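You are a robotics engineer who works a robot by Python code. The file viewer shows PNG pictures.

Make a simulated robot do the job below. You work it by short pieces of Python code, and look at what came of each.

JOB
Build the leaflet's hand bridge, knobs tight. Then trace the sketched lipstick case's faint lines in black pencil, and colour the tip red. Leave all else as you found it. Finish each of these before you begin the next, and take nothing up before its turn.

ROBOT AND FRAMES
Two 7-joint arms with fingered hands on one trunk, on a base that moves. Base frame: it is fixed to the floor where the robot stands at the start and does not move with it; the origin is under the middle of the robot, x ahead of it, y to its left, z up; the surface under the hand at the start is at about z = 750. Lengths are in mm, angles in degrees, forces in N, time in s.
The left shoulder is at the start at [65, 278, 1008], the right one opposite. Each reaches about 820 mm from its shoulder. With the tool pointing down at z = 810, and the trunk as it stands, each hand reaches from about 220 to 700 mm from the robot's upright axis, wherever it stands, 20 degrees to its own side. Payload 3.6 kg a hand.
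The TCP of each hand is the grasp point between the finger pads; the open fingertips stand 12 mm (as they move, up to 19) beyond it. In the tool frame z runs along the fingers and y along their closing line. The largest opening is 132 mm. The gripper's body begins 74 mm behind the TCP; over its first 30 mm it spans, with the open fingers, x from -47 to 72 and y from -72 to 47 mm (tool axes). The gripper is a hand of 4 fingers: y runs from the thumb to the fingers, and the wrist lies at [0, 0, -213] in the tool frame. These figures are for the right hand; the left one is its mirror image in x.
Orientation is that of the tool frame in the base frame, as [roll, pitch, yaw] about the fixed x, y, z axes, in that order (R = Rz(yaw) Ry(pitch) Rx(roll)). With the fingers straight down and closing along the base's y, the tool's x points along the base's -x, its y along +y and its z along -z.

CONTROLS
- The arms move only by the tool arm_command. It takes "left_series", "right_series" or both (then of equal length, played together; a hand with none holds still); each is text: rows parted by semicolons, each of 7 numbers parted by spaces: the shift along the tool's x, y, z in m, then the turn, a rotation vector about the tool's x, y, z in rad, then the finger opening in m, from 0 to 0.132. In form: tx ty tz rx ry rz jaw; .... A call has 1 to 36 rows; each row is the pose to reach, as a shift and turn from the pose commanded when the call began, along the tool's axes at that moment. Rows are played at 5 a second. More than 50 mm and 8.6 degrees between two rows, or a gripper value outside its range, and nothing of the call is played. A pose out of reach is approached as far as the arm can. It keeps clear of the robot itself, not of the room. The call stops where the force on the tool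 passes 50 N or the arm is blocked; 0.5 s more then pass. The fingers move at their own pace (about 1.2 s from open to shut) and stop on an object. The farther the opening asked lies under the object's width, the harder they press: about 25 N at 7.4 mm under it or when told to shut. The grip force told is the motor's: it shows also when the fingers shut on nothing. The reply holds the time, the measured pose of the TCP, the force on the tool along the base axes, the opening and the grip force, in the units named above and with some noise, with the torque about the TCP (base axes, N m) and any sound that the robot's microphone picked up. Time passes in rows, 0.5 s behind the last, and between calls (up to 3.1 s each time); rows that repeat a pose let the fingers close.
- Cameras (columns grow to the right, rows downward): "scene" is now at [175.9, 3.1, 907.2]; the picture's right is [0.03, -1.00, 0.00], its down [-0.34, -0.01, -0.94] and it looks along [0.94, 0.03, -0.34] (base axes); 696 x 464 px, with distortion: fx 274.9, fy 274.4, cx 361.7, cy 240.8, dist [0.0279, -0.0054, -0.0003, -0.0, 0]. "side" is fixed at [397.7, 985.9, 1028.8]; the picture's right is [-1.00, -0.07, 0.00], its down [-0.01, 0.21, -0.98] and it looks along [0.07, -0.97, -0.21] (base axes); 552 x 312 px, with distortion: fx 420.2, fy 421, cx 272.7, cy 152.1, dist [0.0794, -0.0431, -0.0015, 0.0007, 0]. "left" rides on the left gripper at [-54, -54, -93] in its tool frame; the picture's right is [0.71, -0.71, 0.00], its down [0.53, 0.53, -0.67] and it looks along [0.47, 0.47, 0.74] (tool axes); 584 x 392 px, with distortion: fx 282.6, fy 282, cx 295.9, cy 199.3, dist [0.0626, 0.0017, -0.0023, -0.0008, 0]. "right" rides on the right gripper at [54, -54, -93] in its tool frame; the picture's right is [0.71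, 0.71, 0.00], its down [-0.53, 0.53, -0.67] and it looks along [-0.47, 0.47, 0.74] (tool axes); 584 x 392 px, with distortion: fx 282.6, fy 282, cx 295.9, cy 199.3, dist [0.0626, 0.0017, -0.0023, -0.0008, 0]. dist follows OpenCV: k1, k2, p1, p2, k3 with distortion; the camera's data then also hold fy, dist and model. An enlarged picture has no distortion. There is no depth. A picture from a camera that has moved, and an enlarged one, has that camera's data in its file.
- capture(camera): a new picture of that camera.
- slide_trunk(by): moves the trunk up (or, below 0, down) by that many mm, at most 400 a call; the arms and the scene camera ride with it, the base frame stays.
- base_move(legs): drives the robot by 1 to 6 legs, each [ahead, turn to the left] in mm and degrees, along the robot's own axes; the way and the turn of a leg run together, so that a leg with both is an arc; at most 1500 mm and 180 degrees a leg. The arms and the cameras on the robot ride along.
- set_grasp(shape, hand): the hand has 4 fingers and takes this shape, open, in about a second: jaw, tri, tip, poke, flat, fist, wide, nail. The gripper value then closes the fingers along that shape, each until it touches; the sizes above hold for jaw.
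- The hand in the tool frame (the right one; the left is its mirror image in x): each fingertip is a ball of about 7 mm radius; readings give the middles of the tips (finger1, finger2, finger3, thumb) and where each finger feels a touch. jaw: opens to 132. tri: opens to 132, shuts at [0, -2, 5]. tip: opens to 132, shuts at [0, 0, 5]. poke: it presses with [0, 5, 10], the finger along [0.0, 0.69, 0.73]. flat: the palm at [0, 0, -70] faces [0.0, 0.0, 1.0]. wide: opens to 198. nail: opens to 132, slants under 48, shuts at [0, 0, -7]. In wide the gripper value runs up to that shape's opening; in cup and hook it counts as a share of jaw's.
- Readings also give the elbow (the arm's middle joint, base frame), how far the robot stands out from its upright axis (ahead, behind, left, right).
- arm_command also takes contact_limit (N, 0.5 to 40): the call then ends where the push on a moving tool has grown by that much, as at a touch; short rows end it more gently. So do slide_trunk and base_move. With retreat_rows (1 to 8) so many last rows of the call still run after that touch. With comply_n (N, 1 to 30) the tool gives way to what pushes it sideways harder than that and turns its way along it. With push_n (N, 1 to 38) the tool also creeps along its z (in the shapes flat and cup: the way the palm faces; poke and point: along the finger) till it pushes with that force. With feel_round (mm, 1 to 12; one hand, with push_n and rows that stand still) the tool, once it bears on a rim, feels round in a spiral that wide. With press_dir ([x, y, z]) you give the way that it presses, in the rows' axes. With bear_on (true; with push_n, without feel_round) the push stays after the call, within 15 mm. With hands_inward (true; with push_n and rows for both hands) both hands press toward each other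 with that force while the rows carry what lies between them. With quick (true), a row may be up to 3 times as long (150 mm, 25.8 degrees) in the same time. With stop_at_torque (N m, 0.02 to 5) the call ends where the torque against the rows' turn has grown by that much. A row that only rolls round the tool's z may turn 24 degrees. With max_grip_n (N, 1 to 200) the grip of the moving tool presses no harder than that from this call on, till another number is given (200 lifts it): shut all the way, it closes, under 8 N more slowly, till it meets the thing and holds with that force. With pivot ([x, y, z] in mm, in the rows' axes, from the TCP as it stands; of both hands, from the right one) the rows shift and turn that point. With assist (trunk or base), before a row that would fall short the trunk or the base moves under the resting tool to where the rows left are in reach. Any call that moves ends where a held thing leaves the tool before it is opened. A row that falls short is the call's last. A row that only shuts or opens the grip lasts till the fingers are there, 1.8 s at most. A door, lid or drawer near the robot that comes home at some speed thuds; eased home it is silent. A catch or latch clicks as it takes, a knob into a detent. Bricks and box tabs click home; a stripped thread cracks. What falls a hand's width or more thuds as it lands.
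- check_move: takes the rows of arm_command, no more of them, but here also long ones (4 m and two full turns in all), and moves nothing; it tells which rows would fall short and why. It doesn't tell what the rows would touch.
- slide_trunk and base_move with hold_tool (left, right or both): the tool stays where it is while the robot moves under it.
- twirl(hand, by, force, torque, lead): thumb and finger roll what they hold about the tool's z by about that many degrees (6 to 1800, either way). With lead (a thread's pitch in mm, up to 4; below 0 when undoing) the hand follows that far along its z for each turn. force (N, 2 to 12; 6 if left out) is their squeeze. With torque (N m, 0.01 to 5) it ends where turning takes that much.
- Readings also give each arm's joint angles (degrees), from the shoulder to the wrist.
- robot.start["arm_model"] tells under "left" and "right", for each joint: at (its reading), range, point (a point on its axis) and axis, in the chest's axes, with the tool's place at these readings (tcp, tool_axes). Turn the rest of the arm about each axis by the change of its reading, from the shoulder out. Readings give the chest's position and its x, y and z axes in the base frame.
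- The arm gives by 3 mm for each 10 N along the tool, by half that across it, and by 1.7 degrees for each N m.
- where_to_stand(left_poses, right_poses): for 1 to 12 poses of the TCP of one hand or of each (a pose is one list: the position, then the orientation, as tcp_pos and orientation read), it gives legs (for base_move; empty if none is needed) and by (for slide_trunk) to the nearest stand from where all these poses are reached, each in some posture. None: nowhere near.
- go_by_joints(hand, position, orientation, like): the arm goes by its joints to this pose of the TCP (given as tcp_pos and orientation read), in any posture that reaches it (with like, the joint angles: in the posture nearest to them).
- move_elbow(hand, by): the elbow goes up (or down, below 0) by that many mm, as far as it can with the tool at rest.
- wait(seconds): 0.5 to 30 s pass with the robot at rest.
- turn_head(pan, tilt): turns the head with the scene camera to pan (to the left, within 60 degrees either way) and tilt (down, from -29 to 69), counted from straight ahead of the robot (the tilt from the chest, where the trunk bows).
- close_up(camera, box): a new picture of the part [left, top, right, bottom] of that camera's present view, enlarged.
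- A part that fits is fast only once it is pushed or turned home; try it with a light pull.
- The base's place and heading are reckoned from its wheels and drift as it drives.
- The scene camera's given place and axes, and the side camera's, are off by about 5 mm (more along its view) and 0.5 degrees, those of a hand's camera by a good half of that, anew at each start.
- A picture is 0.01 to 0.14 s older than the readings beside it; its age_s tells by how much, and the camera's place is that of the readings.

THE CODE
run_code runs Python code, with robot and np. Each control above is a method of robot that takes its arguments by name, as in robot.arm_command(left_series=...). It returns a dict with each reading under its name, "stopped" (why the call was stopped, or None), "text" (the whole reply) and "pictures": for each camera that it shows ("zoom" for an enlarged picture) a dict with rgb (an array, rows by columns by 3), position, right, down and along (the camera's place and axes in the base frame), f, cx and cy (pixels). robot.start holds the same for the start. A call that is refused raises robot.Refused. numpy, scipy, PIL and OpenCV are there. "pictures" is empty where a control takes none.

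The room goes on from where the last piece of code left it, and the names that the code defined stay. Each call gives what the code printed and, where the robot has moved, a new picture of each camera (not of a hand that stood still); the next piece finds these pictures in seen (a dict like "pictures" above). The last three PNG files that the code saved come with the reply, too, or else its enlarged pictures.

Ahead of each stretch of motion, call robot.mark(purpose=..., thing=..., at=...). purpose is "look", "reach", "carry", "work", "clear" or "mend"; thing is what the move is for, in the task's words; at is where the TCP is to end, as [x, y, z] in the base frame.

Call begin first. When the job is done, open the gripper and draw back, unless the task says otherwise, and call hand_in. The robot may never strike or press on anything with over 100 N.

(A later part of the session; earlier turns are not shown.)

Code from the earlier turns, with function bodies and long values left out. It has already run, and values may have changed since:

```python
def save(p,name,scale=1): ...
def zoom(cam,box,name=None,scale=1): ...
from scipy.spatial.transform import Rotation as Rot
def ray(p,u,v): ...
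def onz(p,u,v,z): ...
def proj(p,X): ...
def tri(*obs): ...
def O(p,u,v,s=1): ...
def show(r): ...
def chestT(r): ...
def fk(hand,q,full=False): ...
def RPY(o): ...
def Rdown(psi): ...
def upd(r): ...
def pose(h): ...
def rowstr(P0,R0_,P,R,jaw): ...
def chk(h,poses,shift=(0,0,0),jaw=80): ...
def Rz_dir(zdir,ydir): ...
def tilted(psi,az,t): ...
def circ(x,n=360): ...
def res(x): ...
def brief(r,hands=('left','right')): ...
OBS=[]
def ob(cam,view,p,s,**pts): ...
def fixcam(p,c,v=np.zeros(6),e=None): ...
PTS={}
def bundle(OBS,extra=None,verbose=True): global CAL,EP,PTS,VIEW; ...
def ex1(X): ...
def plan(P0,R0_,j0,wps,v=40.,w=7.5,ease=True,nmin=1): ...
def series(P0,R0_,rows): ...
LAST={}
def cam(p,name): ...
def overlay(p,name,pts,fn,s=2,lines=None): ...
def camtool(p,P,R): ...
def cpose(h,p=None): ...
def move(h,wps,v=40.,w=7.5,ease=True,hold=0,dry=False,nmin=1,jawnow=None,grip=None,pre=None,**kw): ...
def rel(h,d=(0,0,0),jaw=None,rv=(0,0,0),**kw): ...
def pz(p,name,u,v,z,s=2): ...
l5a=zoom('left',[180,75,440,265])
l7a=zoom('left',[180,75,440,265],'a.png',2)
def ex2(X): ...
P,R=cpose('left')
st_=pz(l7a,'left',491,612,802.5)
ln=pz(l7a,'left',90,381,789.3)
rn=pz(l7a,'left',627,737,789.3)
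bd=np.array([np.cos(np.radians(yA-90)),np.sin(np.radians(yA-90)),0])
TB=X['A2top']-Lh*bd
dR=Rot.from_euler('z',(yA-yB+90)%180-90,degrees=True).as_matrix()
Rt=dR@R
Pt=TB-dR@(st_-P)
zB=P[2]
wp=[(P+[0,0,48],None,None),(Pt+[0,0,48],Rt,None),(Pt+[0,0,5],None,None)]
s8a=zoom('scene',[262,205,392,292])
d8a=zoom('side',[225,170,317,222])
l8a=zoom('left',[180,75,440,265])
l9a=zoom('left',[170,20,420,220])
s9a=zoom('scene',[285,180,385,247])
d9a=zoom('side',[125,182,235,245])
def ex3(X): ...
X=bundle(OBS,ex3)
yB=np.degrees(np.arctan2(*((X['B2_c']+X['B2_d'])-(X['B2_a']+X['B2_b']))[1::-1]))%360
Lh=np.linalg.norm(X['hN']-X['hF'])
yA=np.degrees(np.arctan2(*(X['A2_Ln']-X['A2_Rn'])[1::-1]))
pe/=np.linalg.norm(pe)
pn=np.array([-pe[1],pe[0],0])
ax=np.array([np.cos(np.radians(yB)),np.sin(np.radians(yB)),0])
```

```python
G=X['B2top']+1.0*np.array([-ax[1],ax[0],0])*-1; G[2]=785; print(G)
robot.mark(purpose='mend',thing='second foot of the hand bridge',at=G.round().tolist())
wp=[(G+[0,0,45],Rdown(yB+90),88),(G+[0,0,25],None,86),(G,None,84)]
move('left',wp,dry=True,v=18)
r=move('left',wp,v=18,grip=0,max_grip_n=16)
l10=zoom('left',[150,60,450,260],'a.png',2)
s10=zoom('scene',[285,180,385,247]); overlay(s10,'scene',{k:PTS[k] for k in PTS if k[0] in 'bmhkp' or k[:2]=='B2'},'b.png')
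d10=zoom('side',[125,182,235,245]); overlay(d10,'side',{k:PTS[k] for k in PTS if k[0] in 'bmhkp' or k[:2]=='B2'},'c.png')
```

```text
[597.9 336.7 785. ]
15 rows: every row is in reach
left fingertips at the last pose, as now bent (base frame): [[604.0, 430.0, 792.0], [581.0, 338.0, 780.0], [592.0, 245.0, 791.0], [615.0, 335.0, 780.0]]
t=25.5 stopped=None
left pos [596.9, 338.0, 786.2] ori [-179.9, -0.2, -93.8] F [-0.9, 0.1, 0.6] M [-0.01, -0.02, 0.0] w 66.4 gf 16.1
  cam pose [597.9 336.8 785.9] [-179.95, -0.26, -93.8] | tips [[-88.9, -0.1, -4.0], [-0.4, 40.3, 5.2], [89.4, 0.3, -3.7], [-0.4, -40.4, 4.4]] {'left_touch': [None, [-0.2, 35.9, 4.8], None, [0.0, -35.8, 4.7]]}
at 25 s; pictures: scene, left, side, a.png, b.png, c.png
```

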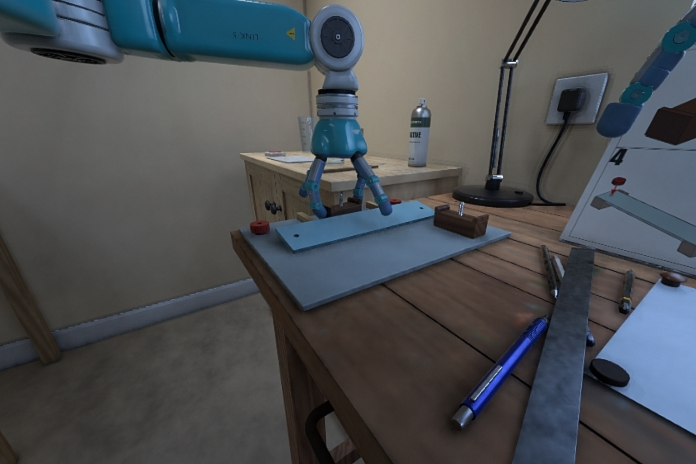

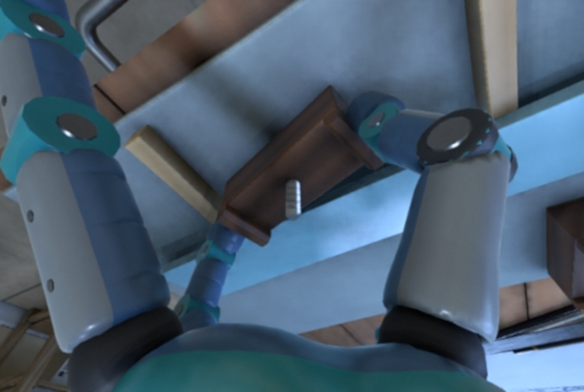

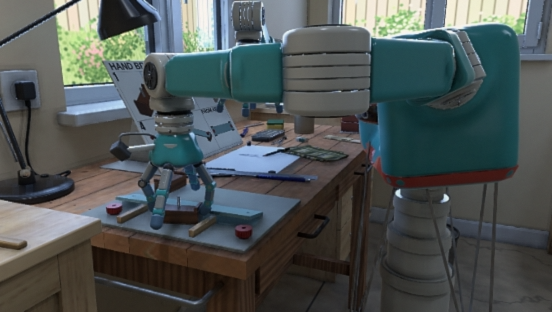

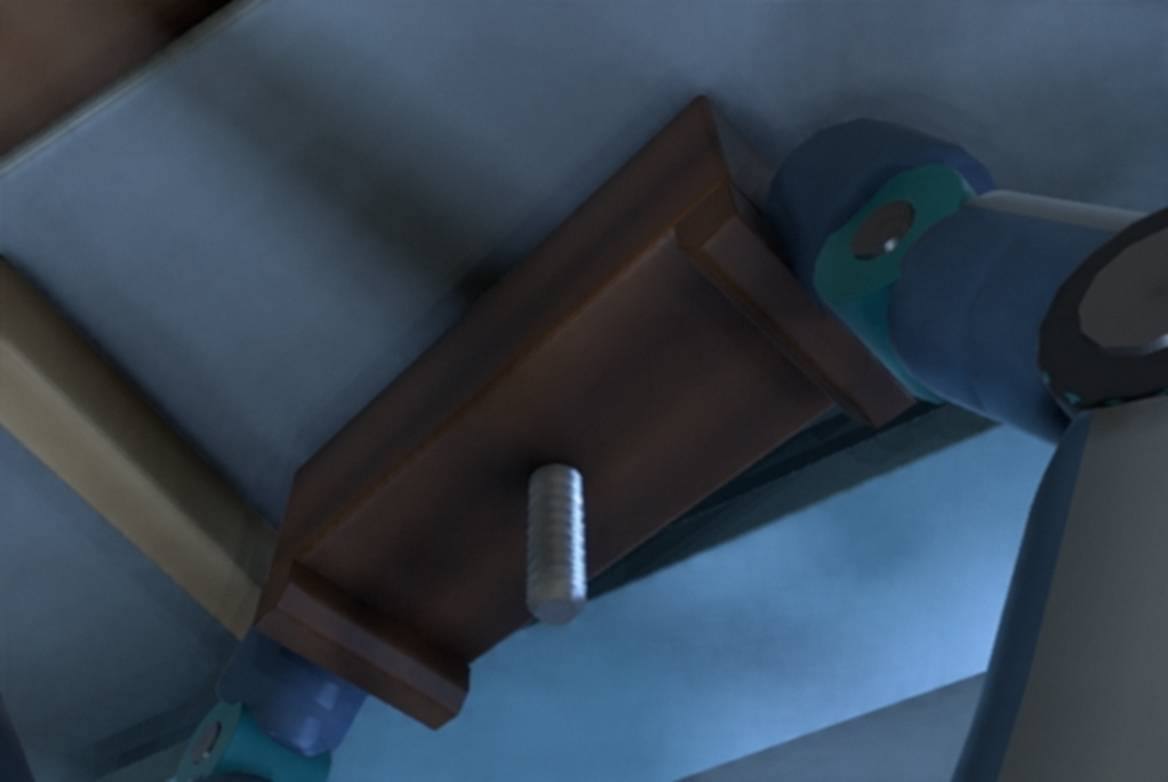

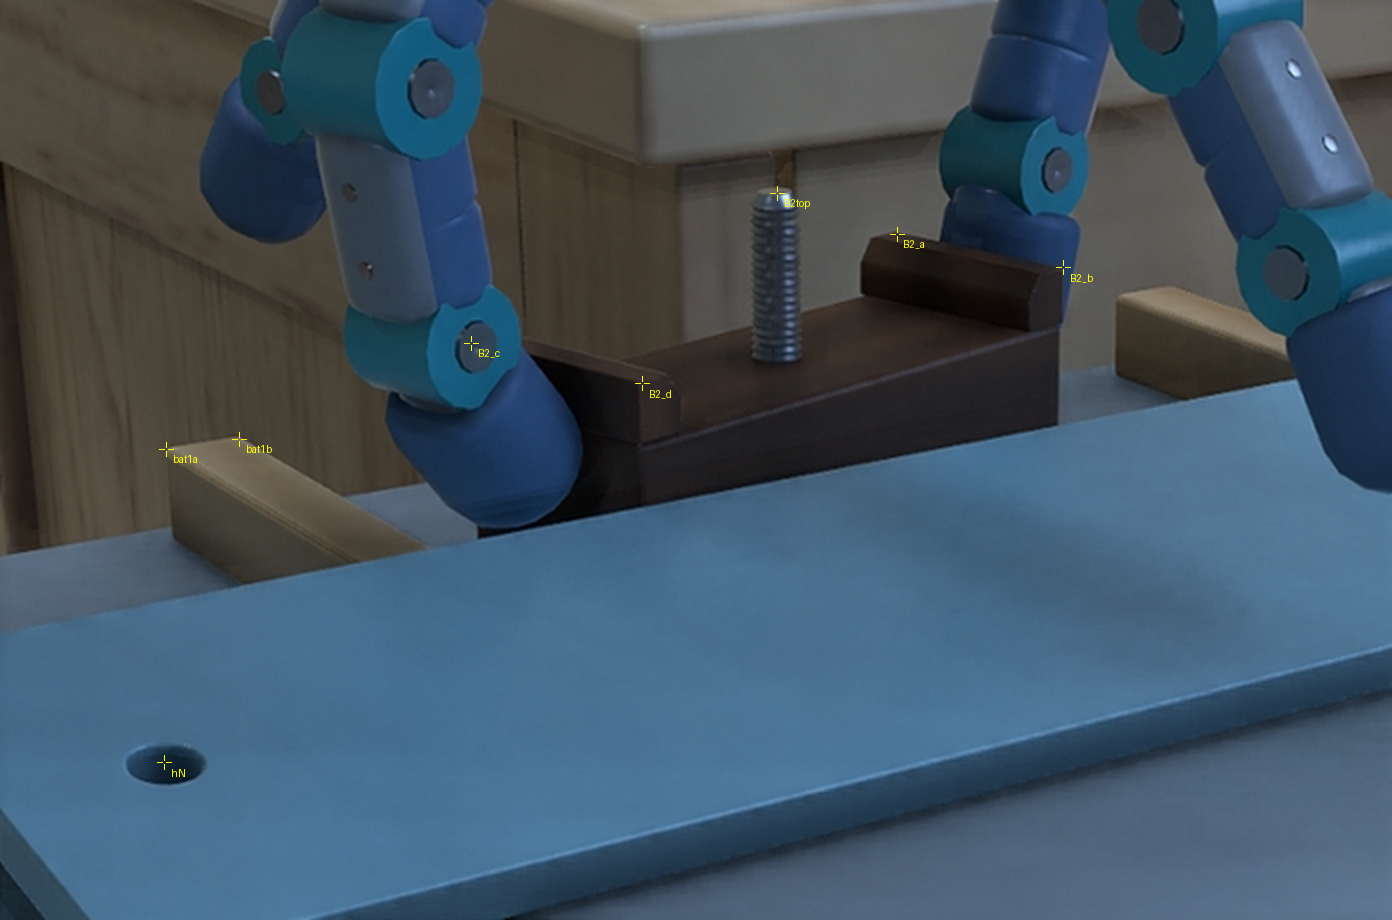

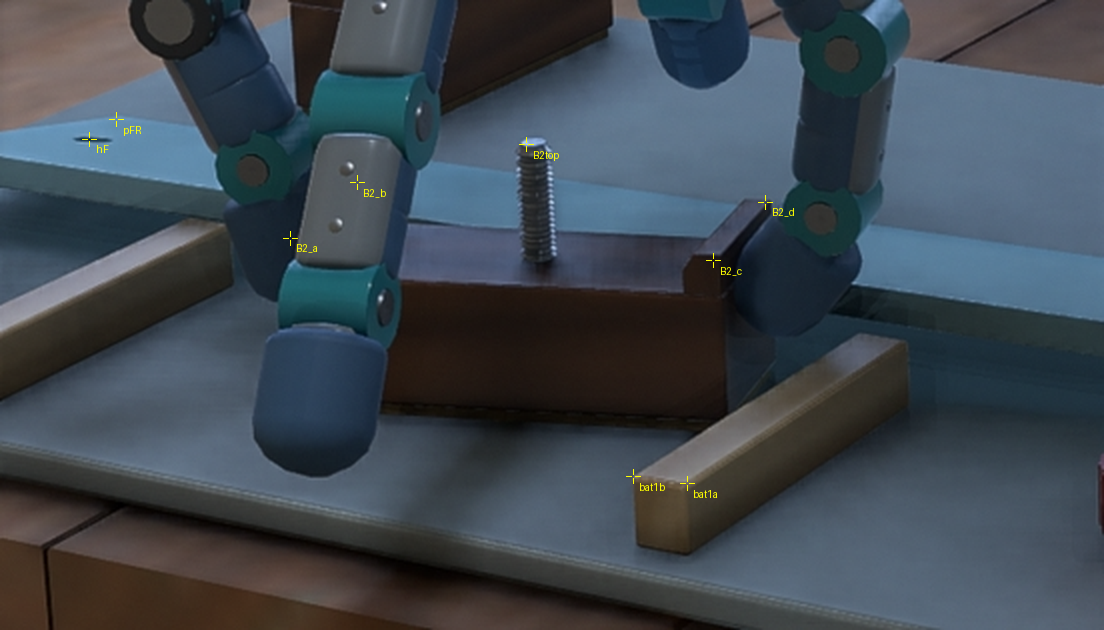

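```python
P,R=cpose('left')
st_=pz(l10,'left',556,609,802.8); a_=pz(l10,'left',436,729,789.6); b_=pz(l10,'left',915,401,789.6)
yB2=np.degrees(np.arctan2(*(a_-b_)[1::-1]))%360; print(R.T@(st_-P),yB2,np.linalg.norm(a_-b_))
bd=np.array([np.cos(np.radians(yA-90)),np.sin(np.radians(yA-90)),0]); TB=X['A2top']-Lh*bd
dR=Rot.from_euler('z',(yA-yB2+90)%180-90,degrees=True).as_matrix(); Rt=dR@R; Pt=TB-dR@(st_-P); zB=P[2]; Pt[2]=zB
print(TB,Pt,Rot.from_matrix(Rt).as_euler('xyz',degrees=True))
robot.mark(purpose='carry',thing='second foot of the hand bridge',at=Pt.round().tolist())
wp=[(P+[0,1,46],None,None),(Pt+[0,0,46],Rt,None),(Pt+[0,0,4],None,None)]
move('left',wp,v=22,w=6,dry=True)
r=move('left',wp,v=22,w=6)
s8a=zoom('scene',[262,205,392,292]); overlay(s8a,'scene',{'T':TB+[0,0,4],'hN':PTS['hN'],'kN':PTS['kN']},'b.png')
d8a=zoom('side',[225,170,317,222]); overlay(d8a,'side',{'T':TB+[0,0,4],'mNR':PTS['mNR'],'hN':PTS['hN']},'c.png')
l8a=zoom('left',[150,60,450,260]); overlay(l8a,'left',{'T':TB+[0,0,4],'mNR':PTS['mNR']},'a.png')
```

```text
[  3.    0.8 -16.9] 176.21005086389107 72.59583837758355
[440.2 241.9 802.5] [437.7 243.6 785.9] [-180.    -0.3  -19.1]
19 rows: every row is in reach
left fingertips at the last pose, as now bent (base frame): [[354.0, 272.0, 792.0], [425.0, 205.0, 783.0], [522.0, 214.0, 793.0], [451.0, 281.0, 783.0]]
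t=29.8 stopped=None
left pos [438.4, 243.2, 789.7] ori [-179.8, -0.4, -18.9] F [0.9, -0.1, -0.8] M [0.02, 0.0, -0.03] w 66.4 gf 16.2
  cam pose [438.6 241.6 788. ] [-179.93, -0.44, -19.03] | tips [[-76.1, -0.5, 3.5], [-0.4, 40.3, 5.2], [75.8, 0.7, 3.8], [-0.4, -40.4, 4.4]] {'left_touch': [None, [-0.2, 36.3, 5.0], None, [0.7, -35.3, 4.8]]}
at 30 s; pictures: scene, left, side, b.png, c.png, a.png
```

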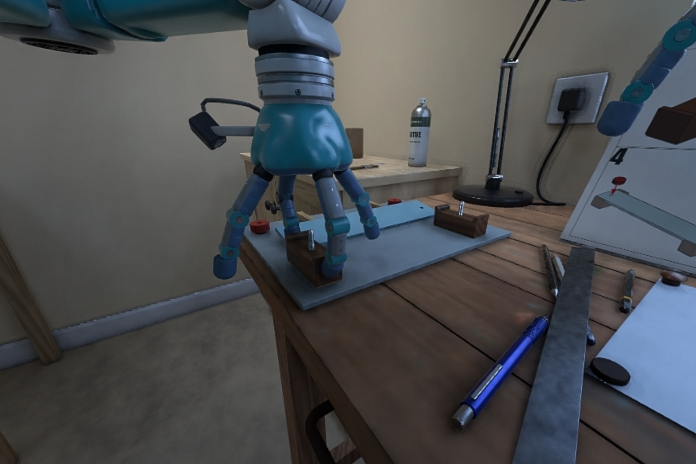

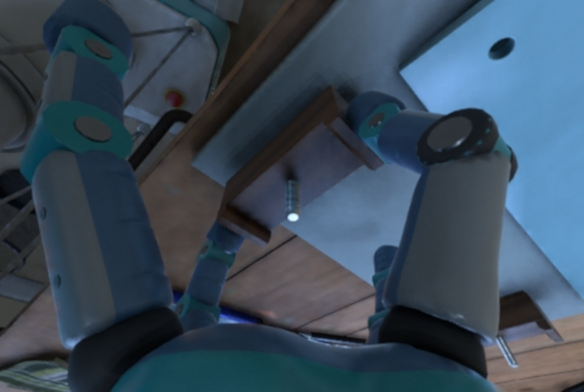

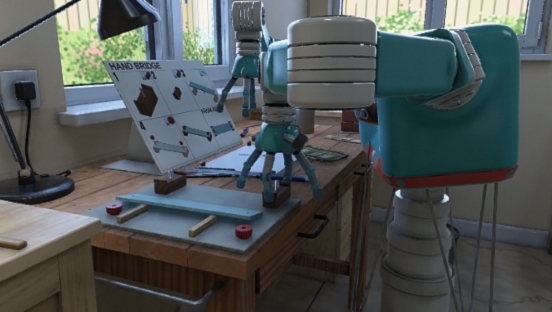

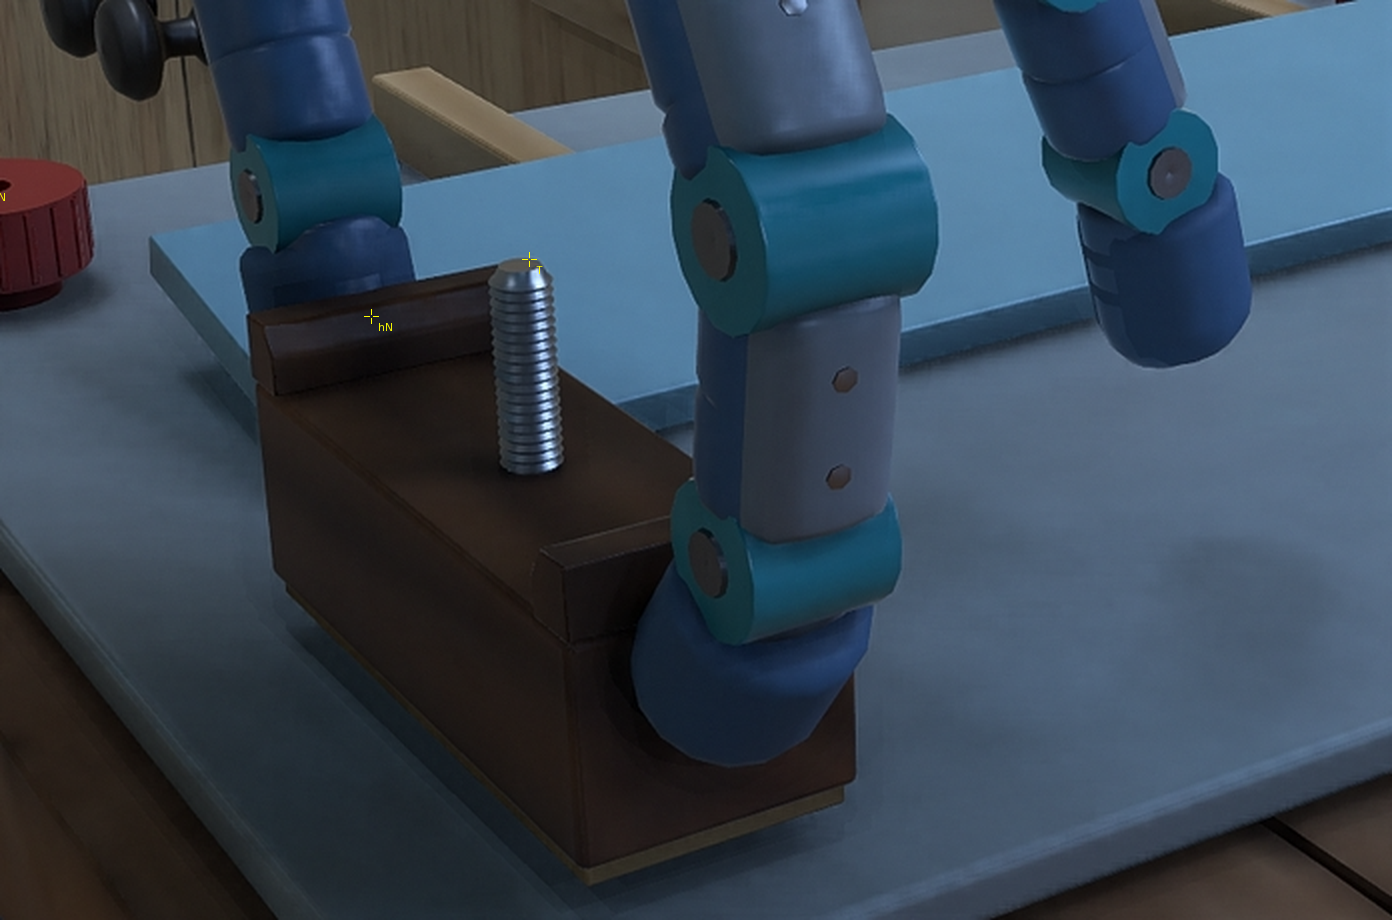

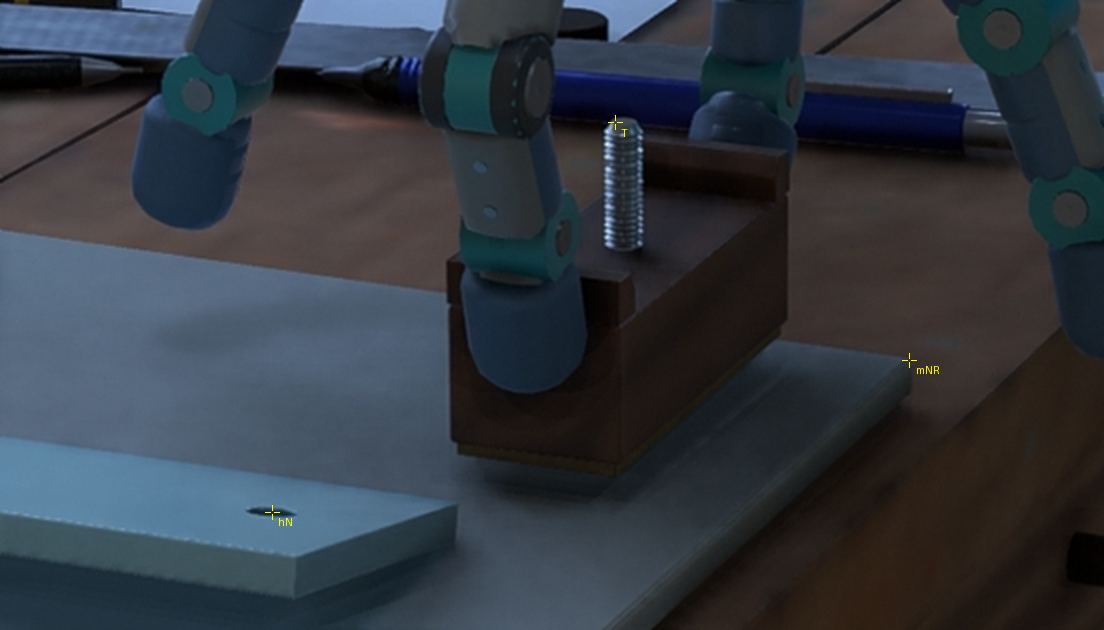

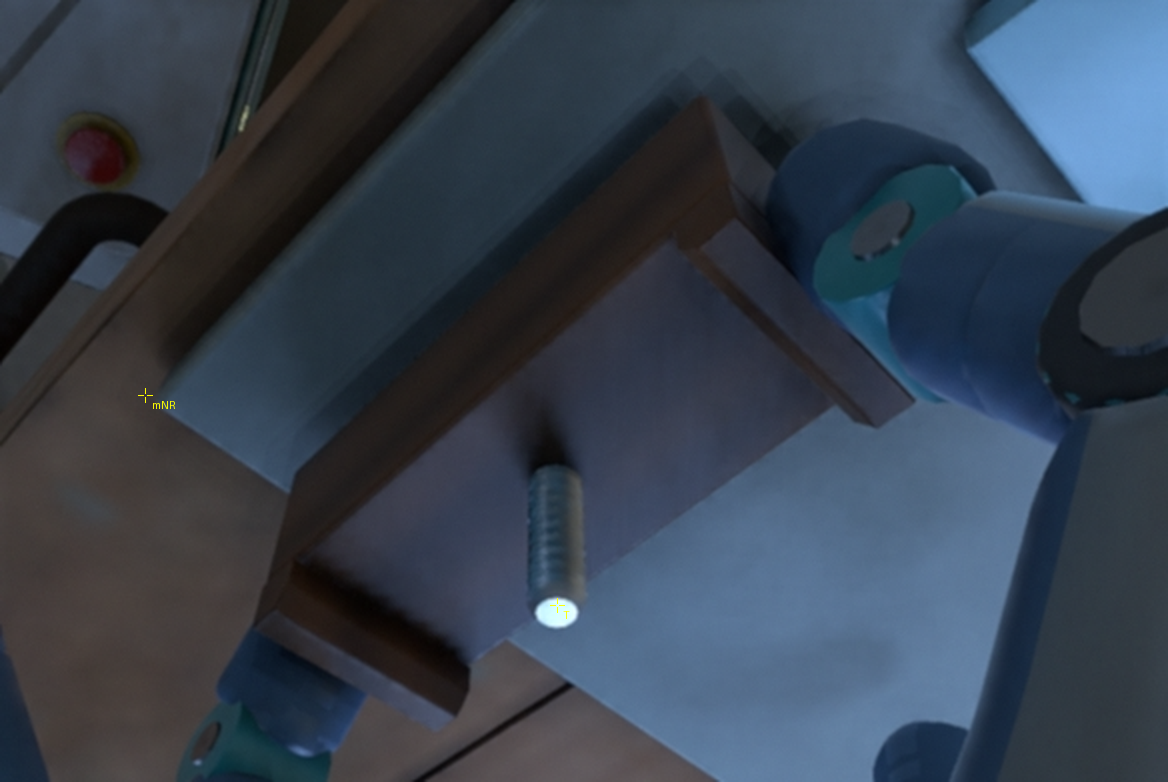

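```python
d11=zoom('side',[110,160,202,212],'a.png',2)
s11=zoom('scene',[405,180,521,257],'b.png',2)
l11=zoom('left',[470,270,584,380],'c.png',1.5)
l11b=zoom('left',[380,0,584,137])
```

```text
at 30 s; pictures: a.png, b.png, c.png
```

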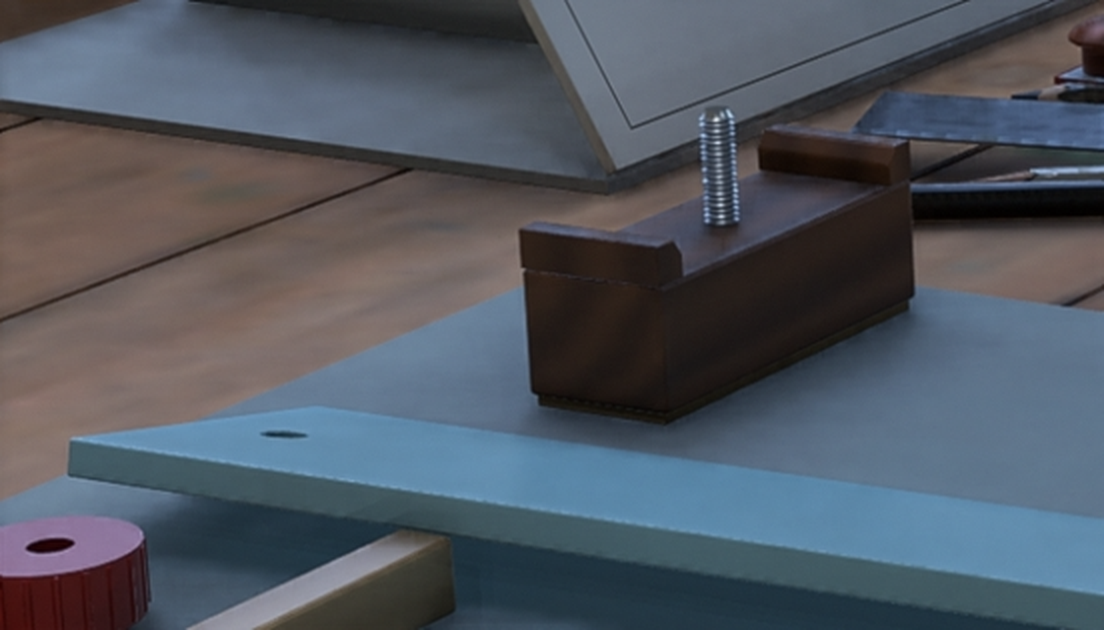

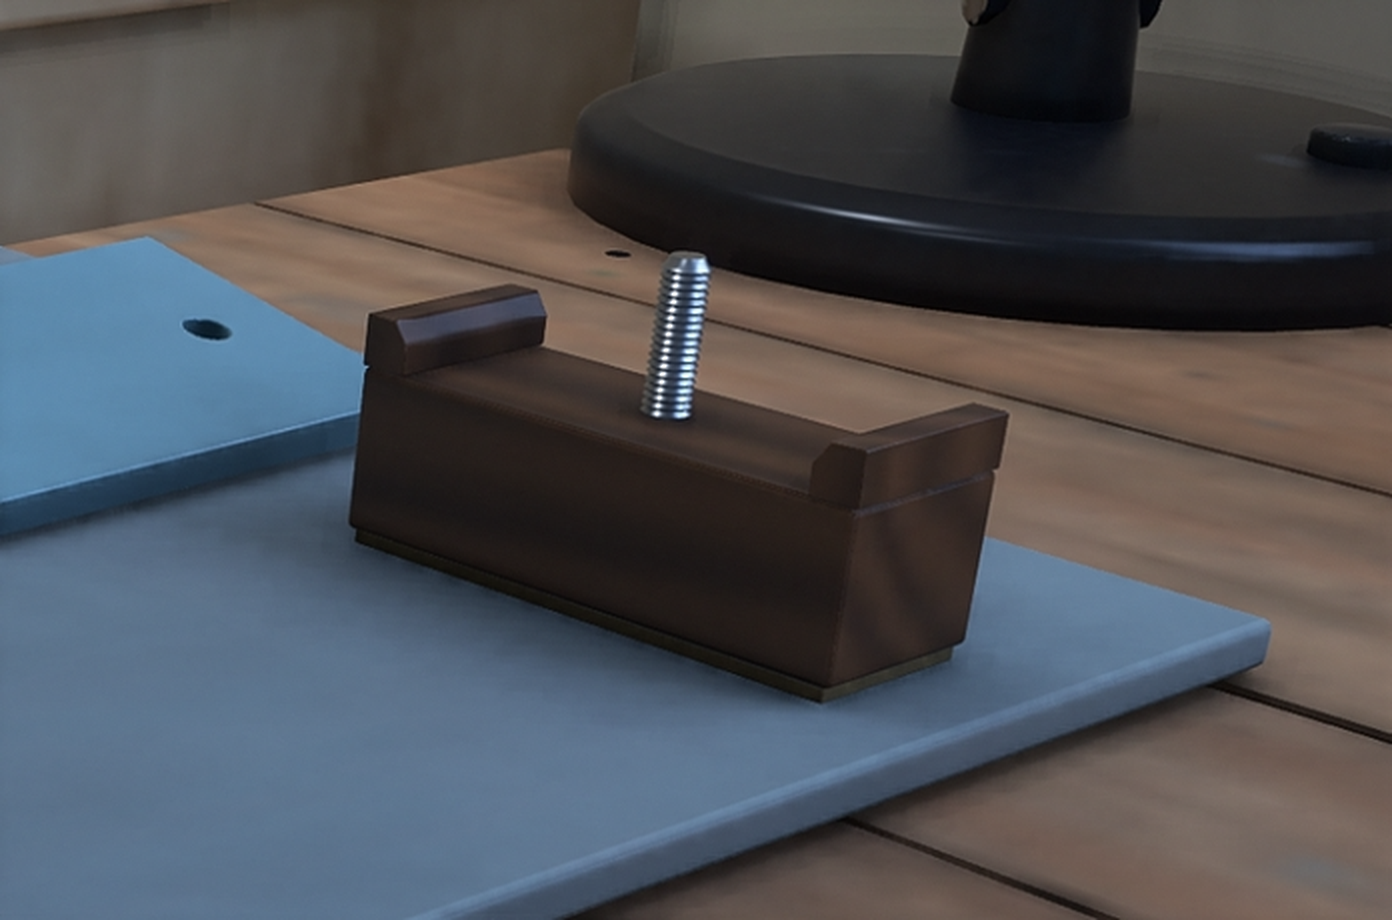

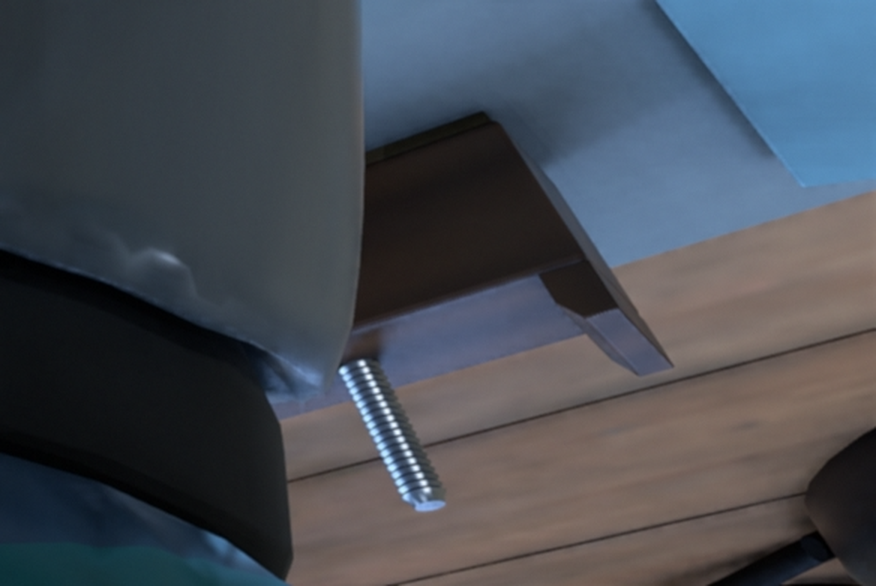

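```python
save(l11b,'a.png',2)
ob('side','D',d11,2,A2top=(716,109),A2_Lf=(519,229),A2_Ln=(660,246),hF=(284,434),pFL=(69,439))
ob('scene','S11',s11,2,A2top=(687,254),hF=(207,329),pFL=(153,237),mFR=(1268,620),A2_Ln=(368,314),A2_Lf=(511,284),A2_Rn=(864,450),A2_Rf=(1009,411),A2_bRn=(821,702),A2_bLn=(355,542))
ob('scene','S11',s8a,2,B3top=(519,265),B3_Ln=(246,316),B3_Rn=(564,567),B3_bRn=(590,885),B3_bLn=(287,589),B3_bRf=(843,800),pNL=(149,237),bat1a=(373,76),bat1b=(428,67))
ob('side','D',d8a,2,B3top=(622,121),B3_Rn=(788,152),B3_Ln=(620,282),B3_bLn=(613,476),B3_bRn=(780,335),hN=(271,512),pNL=(296,556),pNR=(458,504),mNR=(909,358))
ob('left','L11',l8a,2,B3top=(556,612),B3_Rn=(257,626),B3_Rf=(436,729),B3_Lf=(915,401),pNR=(967,50),mNR=(162,400))
ob('left','L11',l11,1.5,A2top=(430,506),A2_Lf=(674,366),A2_Ln=(618,308),A2_bLn=(484,113),pFR=(803,186))
X=bundle(OBS,ex3)
for k in X:
    if k[:2]in('A2','B3') or k[0] in 'hp': print(k,X[k])
Lh=np.linalg.norm(X['hN']-X['hF']); yA=np.degrees(np.arctan2(*(X['A2_Ln']-X['A2_Rn'])[1::-1])); yA2=np.degrees(np.arctan2(*(X['A2_bLn']-X['A2_bRn'])[1::-1]))
yB=np.degrees(np.arctan2(*(X['B3_Ln']-X['B3_Rn'])[1::-1])); yB2=np.degrees(np.arctan2(*(X['B3_bLn']-X['B3_bRn'])[1::-1]))
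d=X['A2top']-X['B3top']; print(Lh,np.linalg.norm(d[:2]),yA,yA2,yB,yB2,np.degrees(np.arctan2(d[1],d[0]))+90)
```

```text
cost 40.7 epoch [0.3, -0.92, -0.07]
scene [2.46, 5.38, 1.14, 0.14, 0.1, -0.39]
side [0.73, 0.69, -1.54, -0.41, 0.09, -0.05]
left [2.42, 0.61, -2.88, -0.13, 0.1, -0.15]
right [2.78, 1.61, 7.68, 0.18, -0.08, -0.44]
{'D': [-0.0, 0.0, -0.0, 0.0, 0.0, -0.0], 'L0': [0.01, -0.27, -0.07, -0.04, 0.0, 0.01], 'L1': [0.27, 0.69, -0.11, 0.05, -0.04, -0.06], 'L11': [-0.22, 0.12, 0.25, -0.01, -0.01, 0.01], 'L2': [-0.03, -0.86, -0.12, -0.02, -0.0, 0.04], 'L5': [-0.02, -0.05, -0.01, -0.0, -0.0, 0.01], 'L6': [-0.45, 0.59, 0.45, 0.03, 0.03, 0.0], 'L9': [0.38, -0.4, -0.21, -0.02, -0.02, 0.0], 'R0': [-0.01, 0.12, 0.05, -0.03, -0.0, 0.01], 'R1': [0.01, 0.03, -0.05, 0.0, -0.0, 0.0], 'S0': [0.02, 0.07, 0.08, 0.0, 0.01, 0.01], 'S1': [-0.25, 0.04, -0.09, -0.0, -0.01, -0.04], 'S11': [0.22, -0.13, -0.07, -0.0, 0.0, 0.01], 'S2': [-0.01, -0.17, 0.07, -0.0, -0.01, -0.0], 'S6': [0.03, 0.06, -0.01, -0.0, -0.0, -0.0], 'S9': [0.04, 0.08, -0.03, -0.0, -0.0, 0.02]}
big [('A_Lf', 'R1', [-2.5, 0.2]), ('pFR', 'D', [3.1, 0.8]), ('A_Lf', 'D', [-4.1, 1.3]), ('pFL', 'S11', [-2.2, -0.2])]
A2_Lf [689.9 194.2 789.2]
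A2_Ln [663.3 203.3 789.4]
A2_Rf [666.4 126.5 789.5]
A2_Rn [640.  135.6 789.5]
A2_bLn [664.1 201.9 758.9]
A2_bRn [641.4 135.9 758.7]
A2top [664.9 164.9 802.6]
B3_Ln [438.2 279.7 793.3]
B3_Rn [415.3 212.2 793.6]
B3_bLn [439.1 278.9 762.7]
B3_bRn [416.3 212.6 762.7]
B3top [439.8 241.4 806.5]
hF [710.8 245.6 770.4]
hN [485.3 317.1 770.5]
pFL [735.  267.1 776.5]
pFR [718.  213.7 764.1]
pNL [477.7 348.7 776.2]
pNR [460.8 295.2 764.1]
pNRb [461.5 296.9 758.6]
236.6303832477912 237.7266084419167 71.03328800755611 70.99871428177377 71.31728120766839 71.02336888651797 71.20975967765199
at 30 s; pictures: a.png
```

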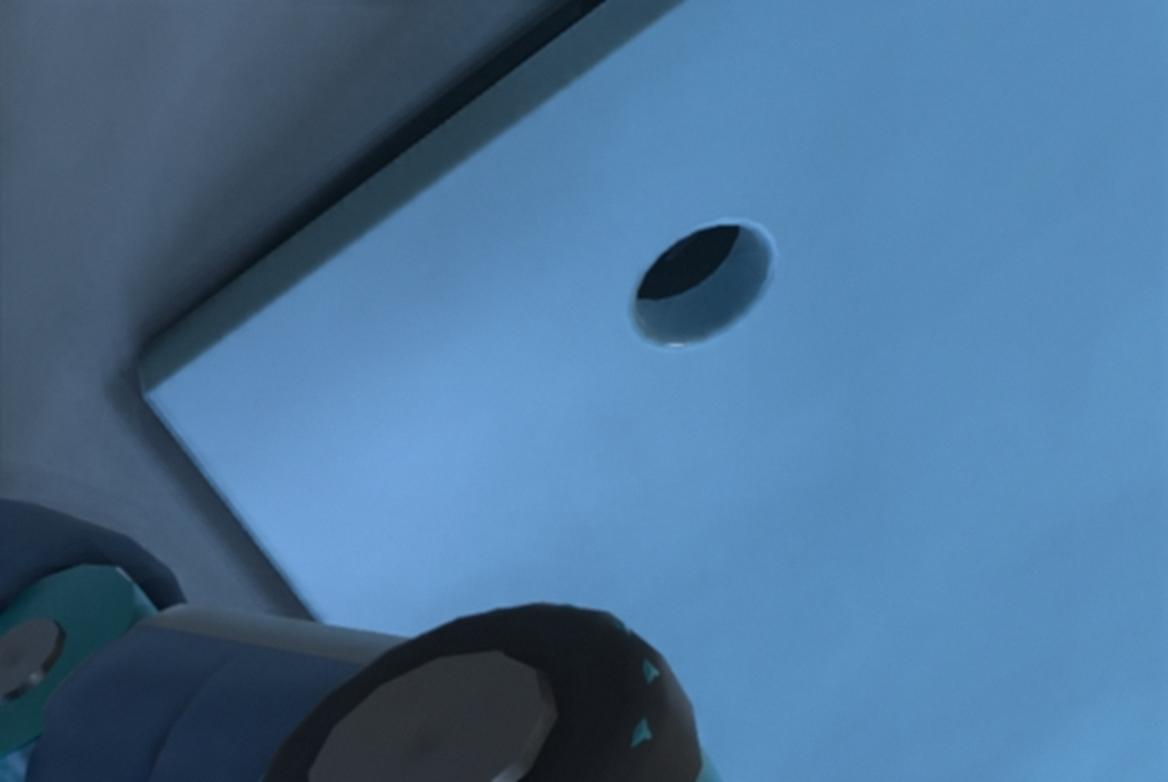

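```python
ob('left','L11',l11b,2,hN=(703,283),pNR=(146,396))
r=rel('left',[0.95,-0.33,-4.3],v=1.5,ease=False,grip=86)
s12=zoom('scene',[262,205,392,292],'b.png',2)
d12=zoom('side',[225,170,317,222],'c.png',2)
```

```text
t=31.7 stopped=None
left pos [439.4, 241.4, 784.8] ori [-179.8, -0.4, -19.1] F [0.2, -0.3, -0.3] M [-0.02, -0.02, -0.01] w 86.3 gf 0.0
  cam pose [438.7 242.8 784.7] [-179.89, -0.43, -19.07] | tips [[-93.6, 1.0, -7.9], [0.8, 50.0, 5.6], [93.9, 0.7, -7.0], [-0.5, -48.4, 4.6]] {}
at 32 s; pictures: scene, left, side, b.png, c.png
```

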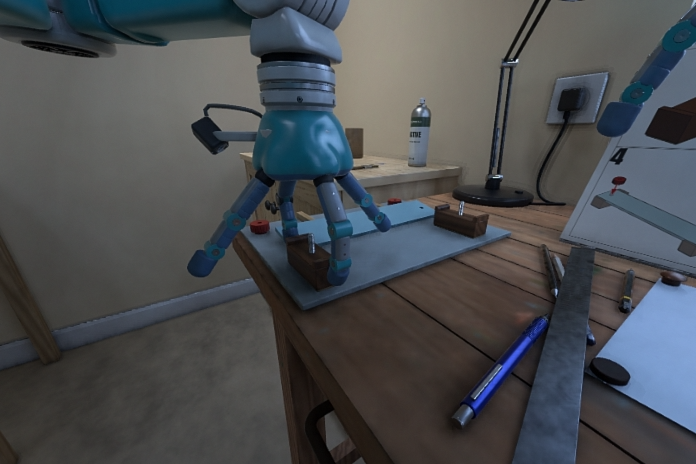

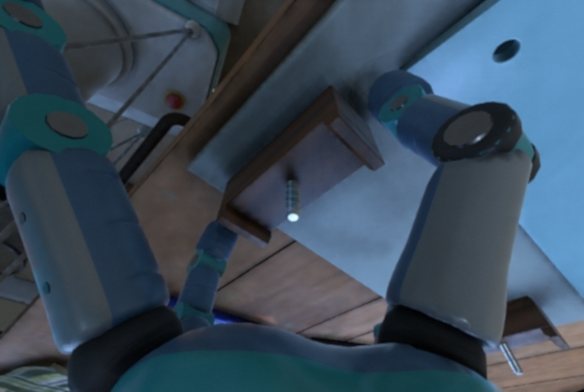

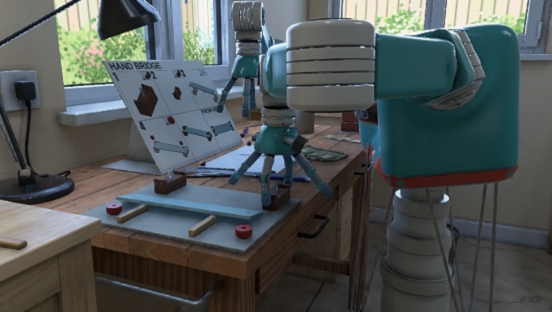

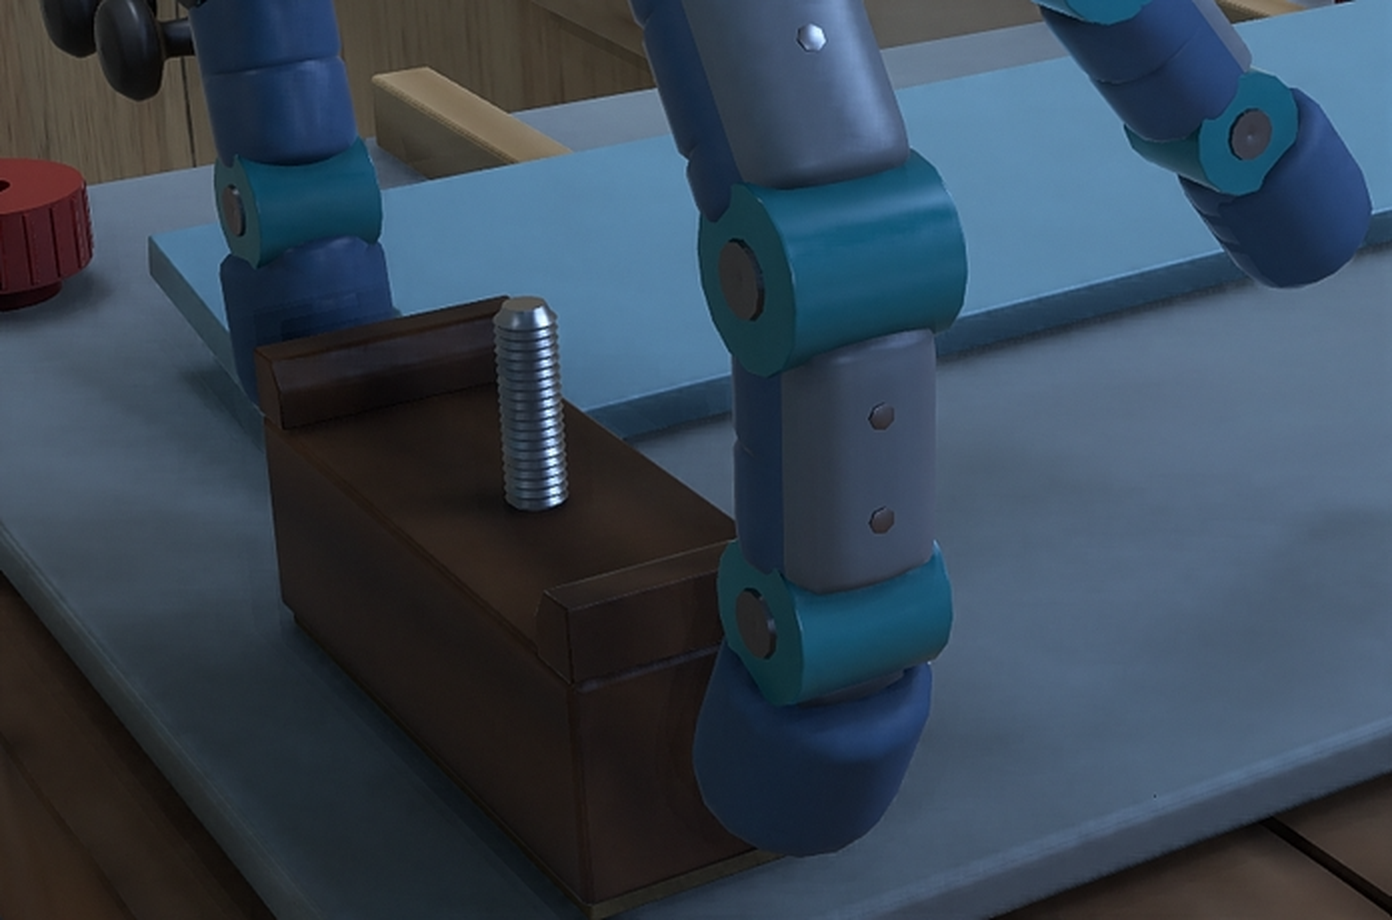

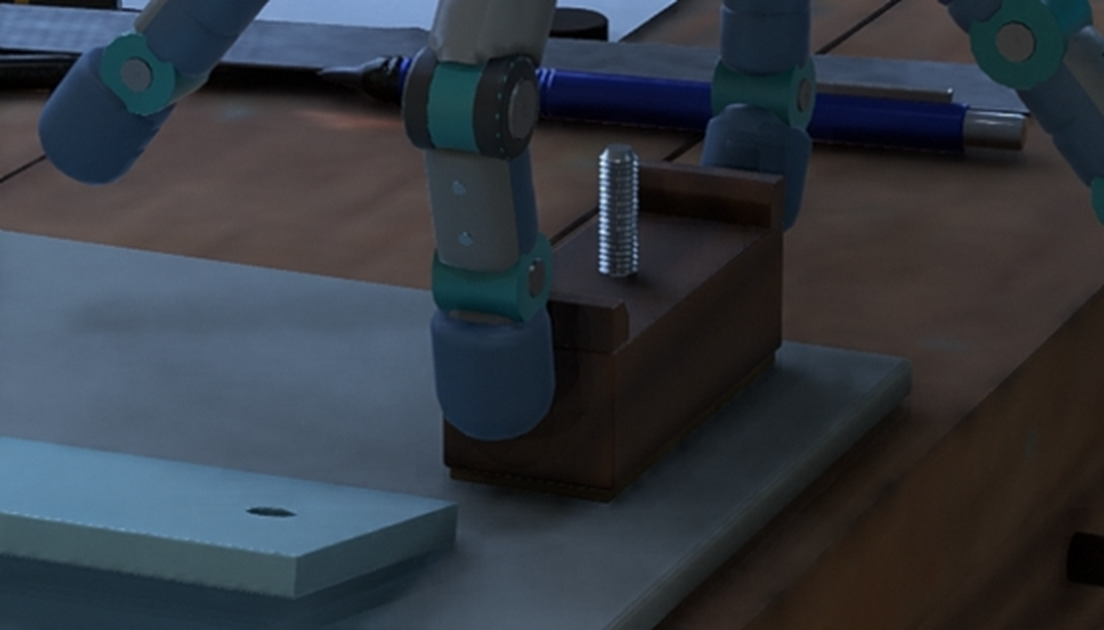

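```python
ob('scene','S12',s12,2,B4top=(525,302),B4_Ln=(254,349),B4_Rn=(568,611),B4_bLn=(296,622),pNL=(148,237),bat1a=(373,76),bat1b=(428,67))
ob('side','D',d12,2,B4top=(618,148),B4_Rn=(783,177),B4_Ln=(613,309),B4_bLn=(608,502))
X=bundle(OBS,ex3,False)
Lh=np.linalg.norm(X['hN']-X['hF']); d=X['A2top']-X['B4top']; print(X['B4top'],X['A2top'],Lh,np.linalg.norm(d[:2]),np.degrees(np.arctan2(d[1],d[0])),np.degrees(np.arctan2(*(X['B4_Ln']-X['B4_Rn'])[1::-1])))
pc=(X['hN']+X['hF'])/2; pe=X['hF']-X['hN'];pe[2]=0;pe/=np.linalg.norm(pe);pn=np.array([-pe[1],pe[0],0]); yP=np.degrees(np.arctan2(pe[1],pe[0])); print(pc,yP,(X['pNL']+X['pNR']+X['pFL']+X['pFR'])/4)
RG=Rot.from_rotvec(np.radians(7.5)*pe).as_matrix()@Rdown(yP); print(RG.round(2).tolist())
PG=pc+0.7*pn; PG[2]=774.7
P,R=cpose('left')
robot.mark(purpose='reach',thing='plank of the hand bridge',at=PG.round().tolist())
wp=[(P+[0,0,52],None,84),(PG+[0,0,55],RG,72),(PG+[0,0,17],None,70)]
move('left',wp,dry=True)
r=move('left',wp,v=35)
P,R=cpose('left'); ft={'f%d'%i:P+R@np.array(t) for i,t in enumerate(r['left_fingertips'])}
l13=zoom('left',[130,50,450,265]); overlay(l13,'left',ft,'a.png',lines=[[X[k] for k in('pNL','pFL')],[X[k] for k in('pNR','pFR')]][:0]+[np.linspace(X['pNL']*.6+X['pFL']*.4,X['pFL'],9),np.linspace(X['pNR']*.6+X['pFR']*.4,X['pFR'],9)])
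s13=zoom('scene',[305,170,435,257]); overlay(s13,'scene',ft,'b.png')
d13=zoom('side',[130,165,245,230]); overlay(d13,'side',ft,'c.png')
for k in ft: print(k,(ft[k]-pc)@pe,(ft[k]-pc)@pn,ft[k][2])
```

```text
[440.8 242.  802.4] [664.8 164.9 802.5] 236.6177946932493 236.91550290290954 -18.983251825095945 71.01016339039631
[598.1 281.4 770.4] -17.581809269935206 [597.9 281.2 770.2]
[[0.95, -0.3, 0.04], [-0.3, -0.95, 0.12], [0.0, -0.13, -0.99]]
8 rows: every row is in reach
left fingertips at the last pose, as now bent (base frame): [[508.0, 310.0, 799.0], [584.0, 236.0, 779.0], [688.0, 253.0, 798.0], [613.0, 329.0, 793.0]]
t=34.0 stopped=None
left pos [599.0, 281.5, 793.5] ori [-172.5, 0.2, -17.4] F [0.2, 0.6, -0.1] M [0.01, -0.02, 0.01] w 70.2 gf 0.1
  cam pose [598.9 282.5 792.7] [-172.65, 0.22, -17.39] | tips [[-95.1, -0.3, -8.2], [-0.3, 42.2, 4.8], [95.8, -0.6, -9.4], [0.6, -41.9, 5.9]] {}
f0 -94.57499905698813 0.20778010413584258 801.2202672431059
f1 0.2890196716156678 -39.96500261981541 782.5318890664605
f2 96.32674997439346 0.9866375526412414 801.7258340876526
f3 0.9477836888266005 43.58750855452488 792.1949065264146
at 34 s; pictures: scene, left, side, a.png, b.png, c.png
```

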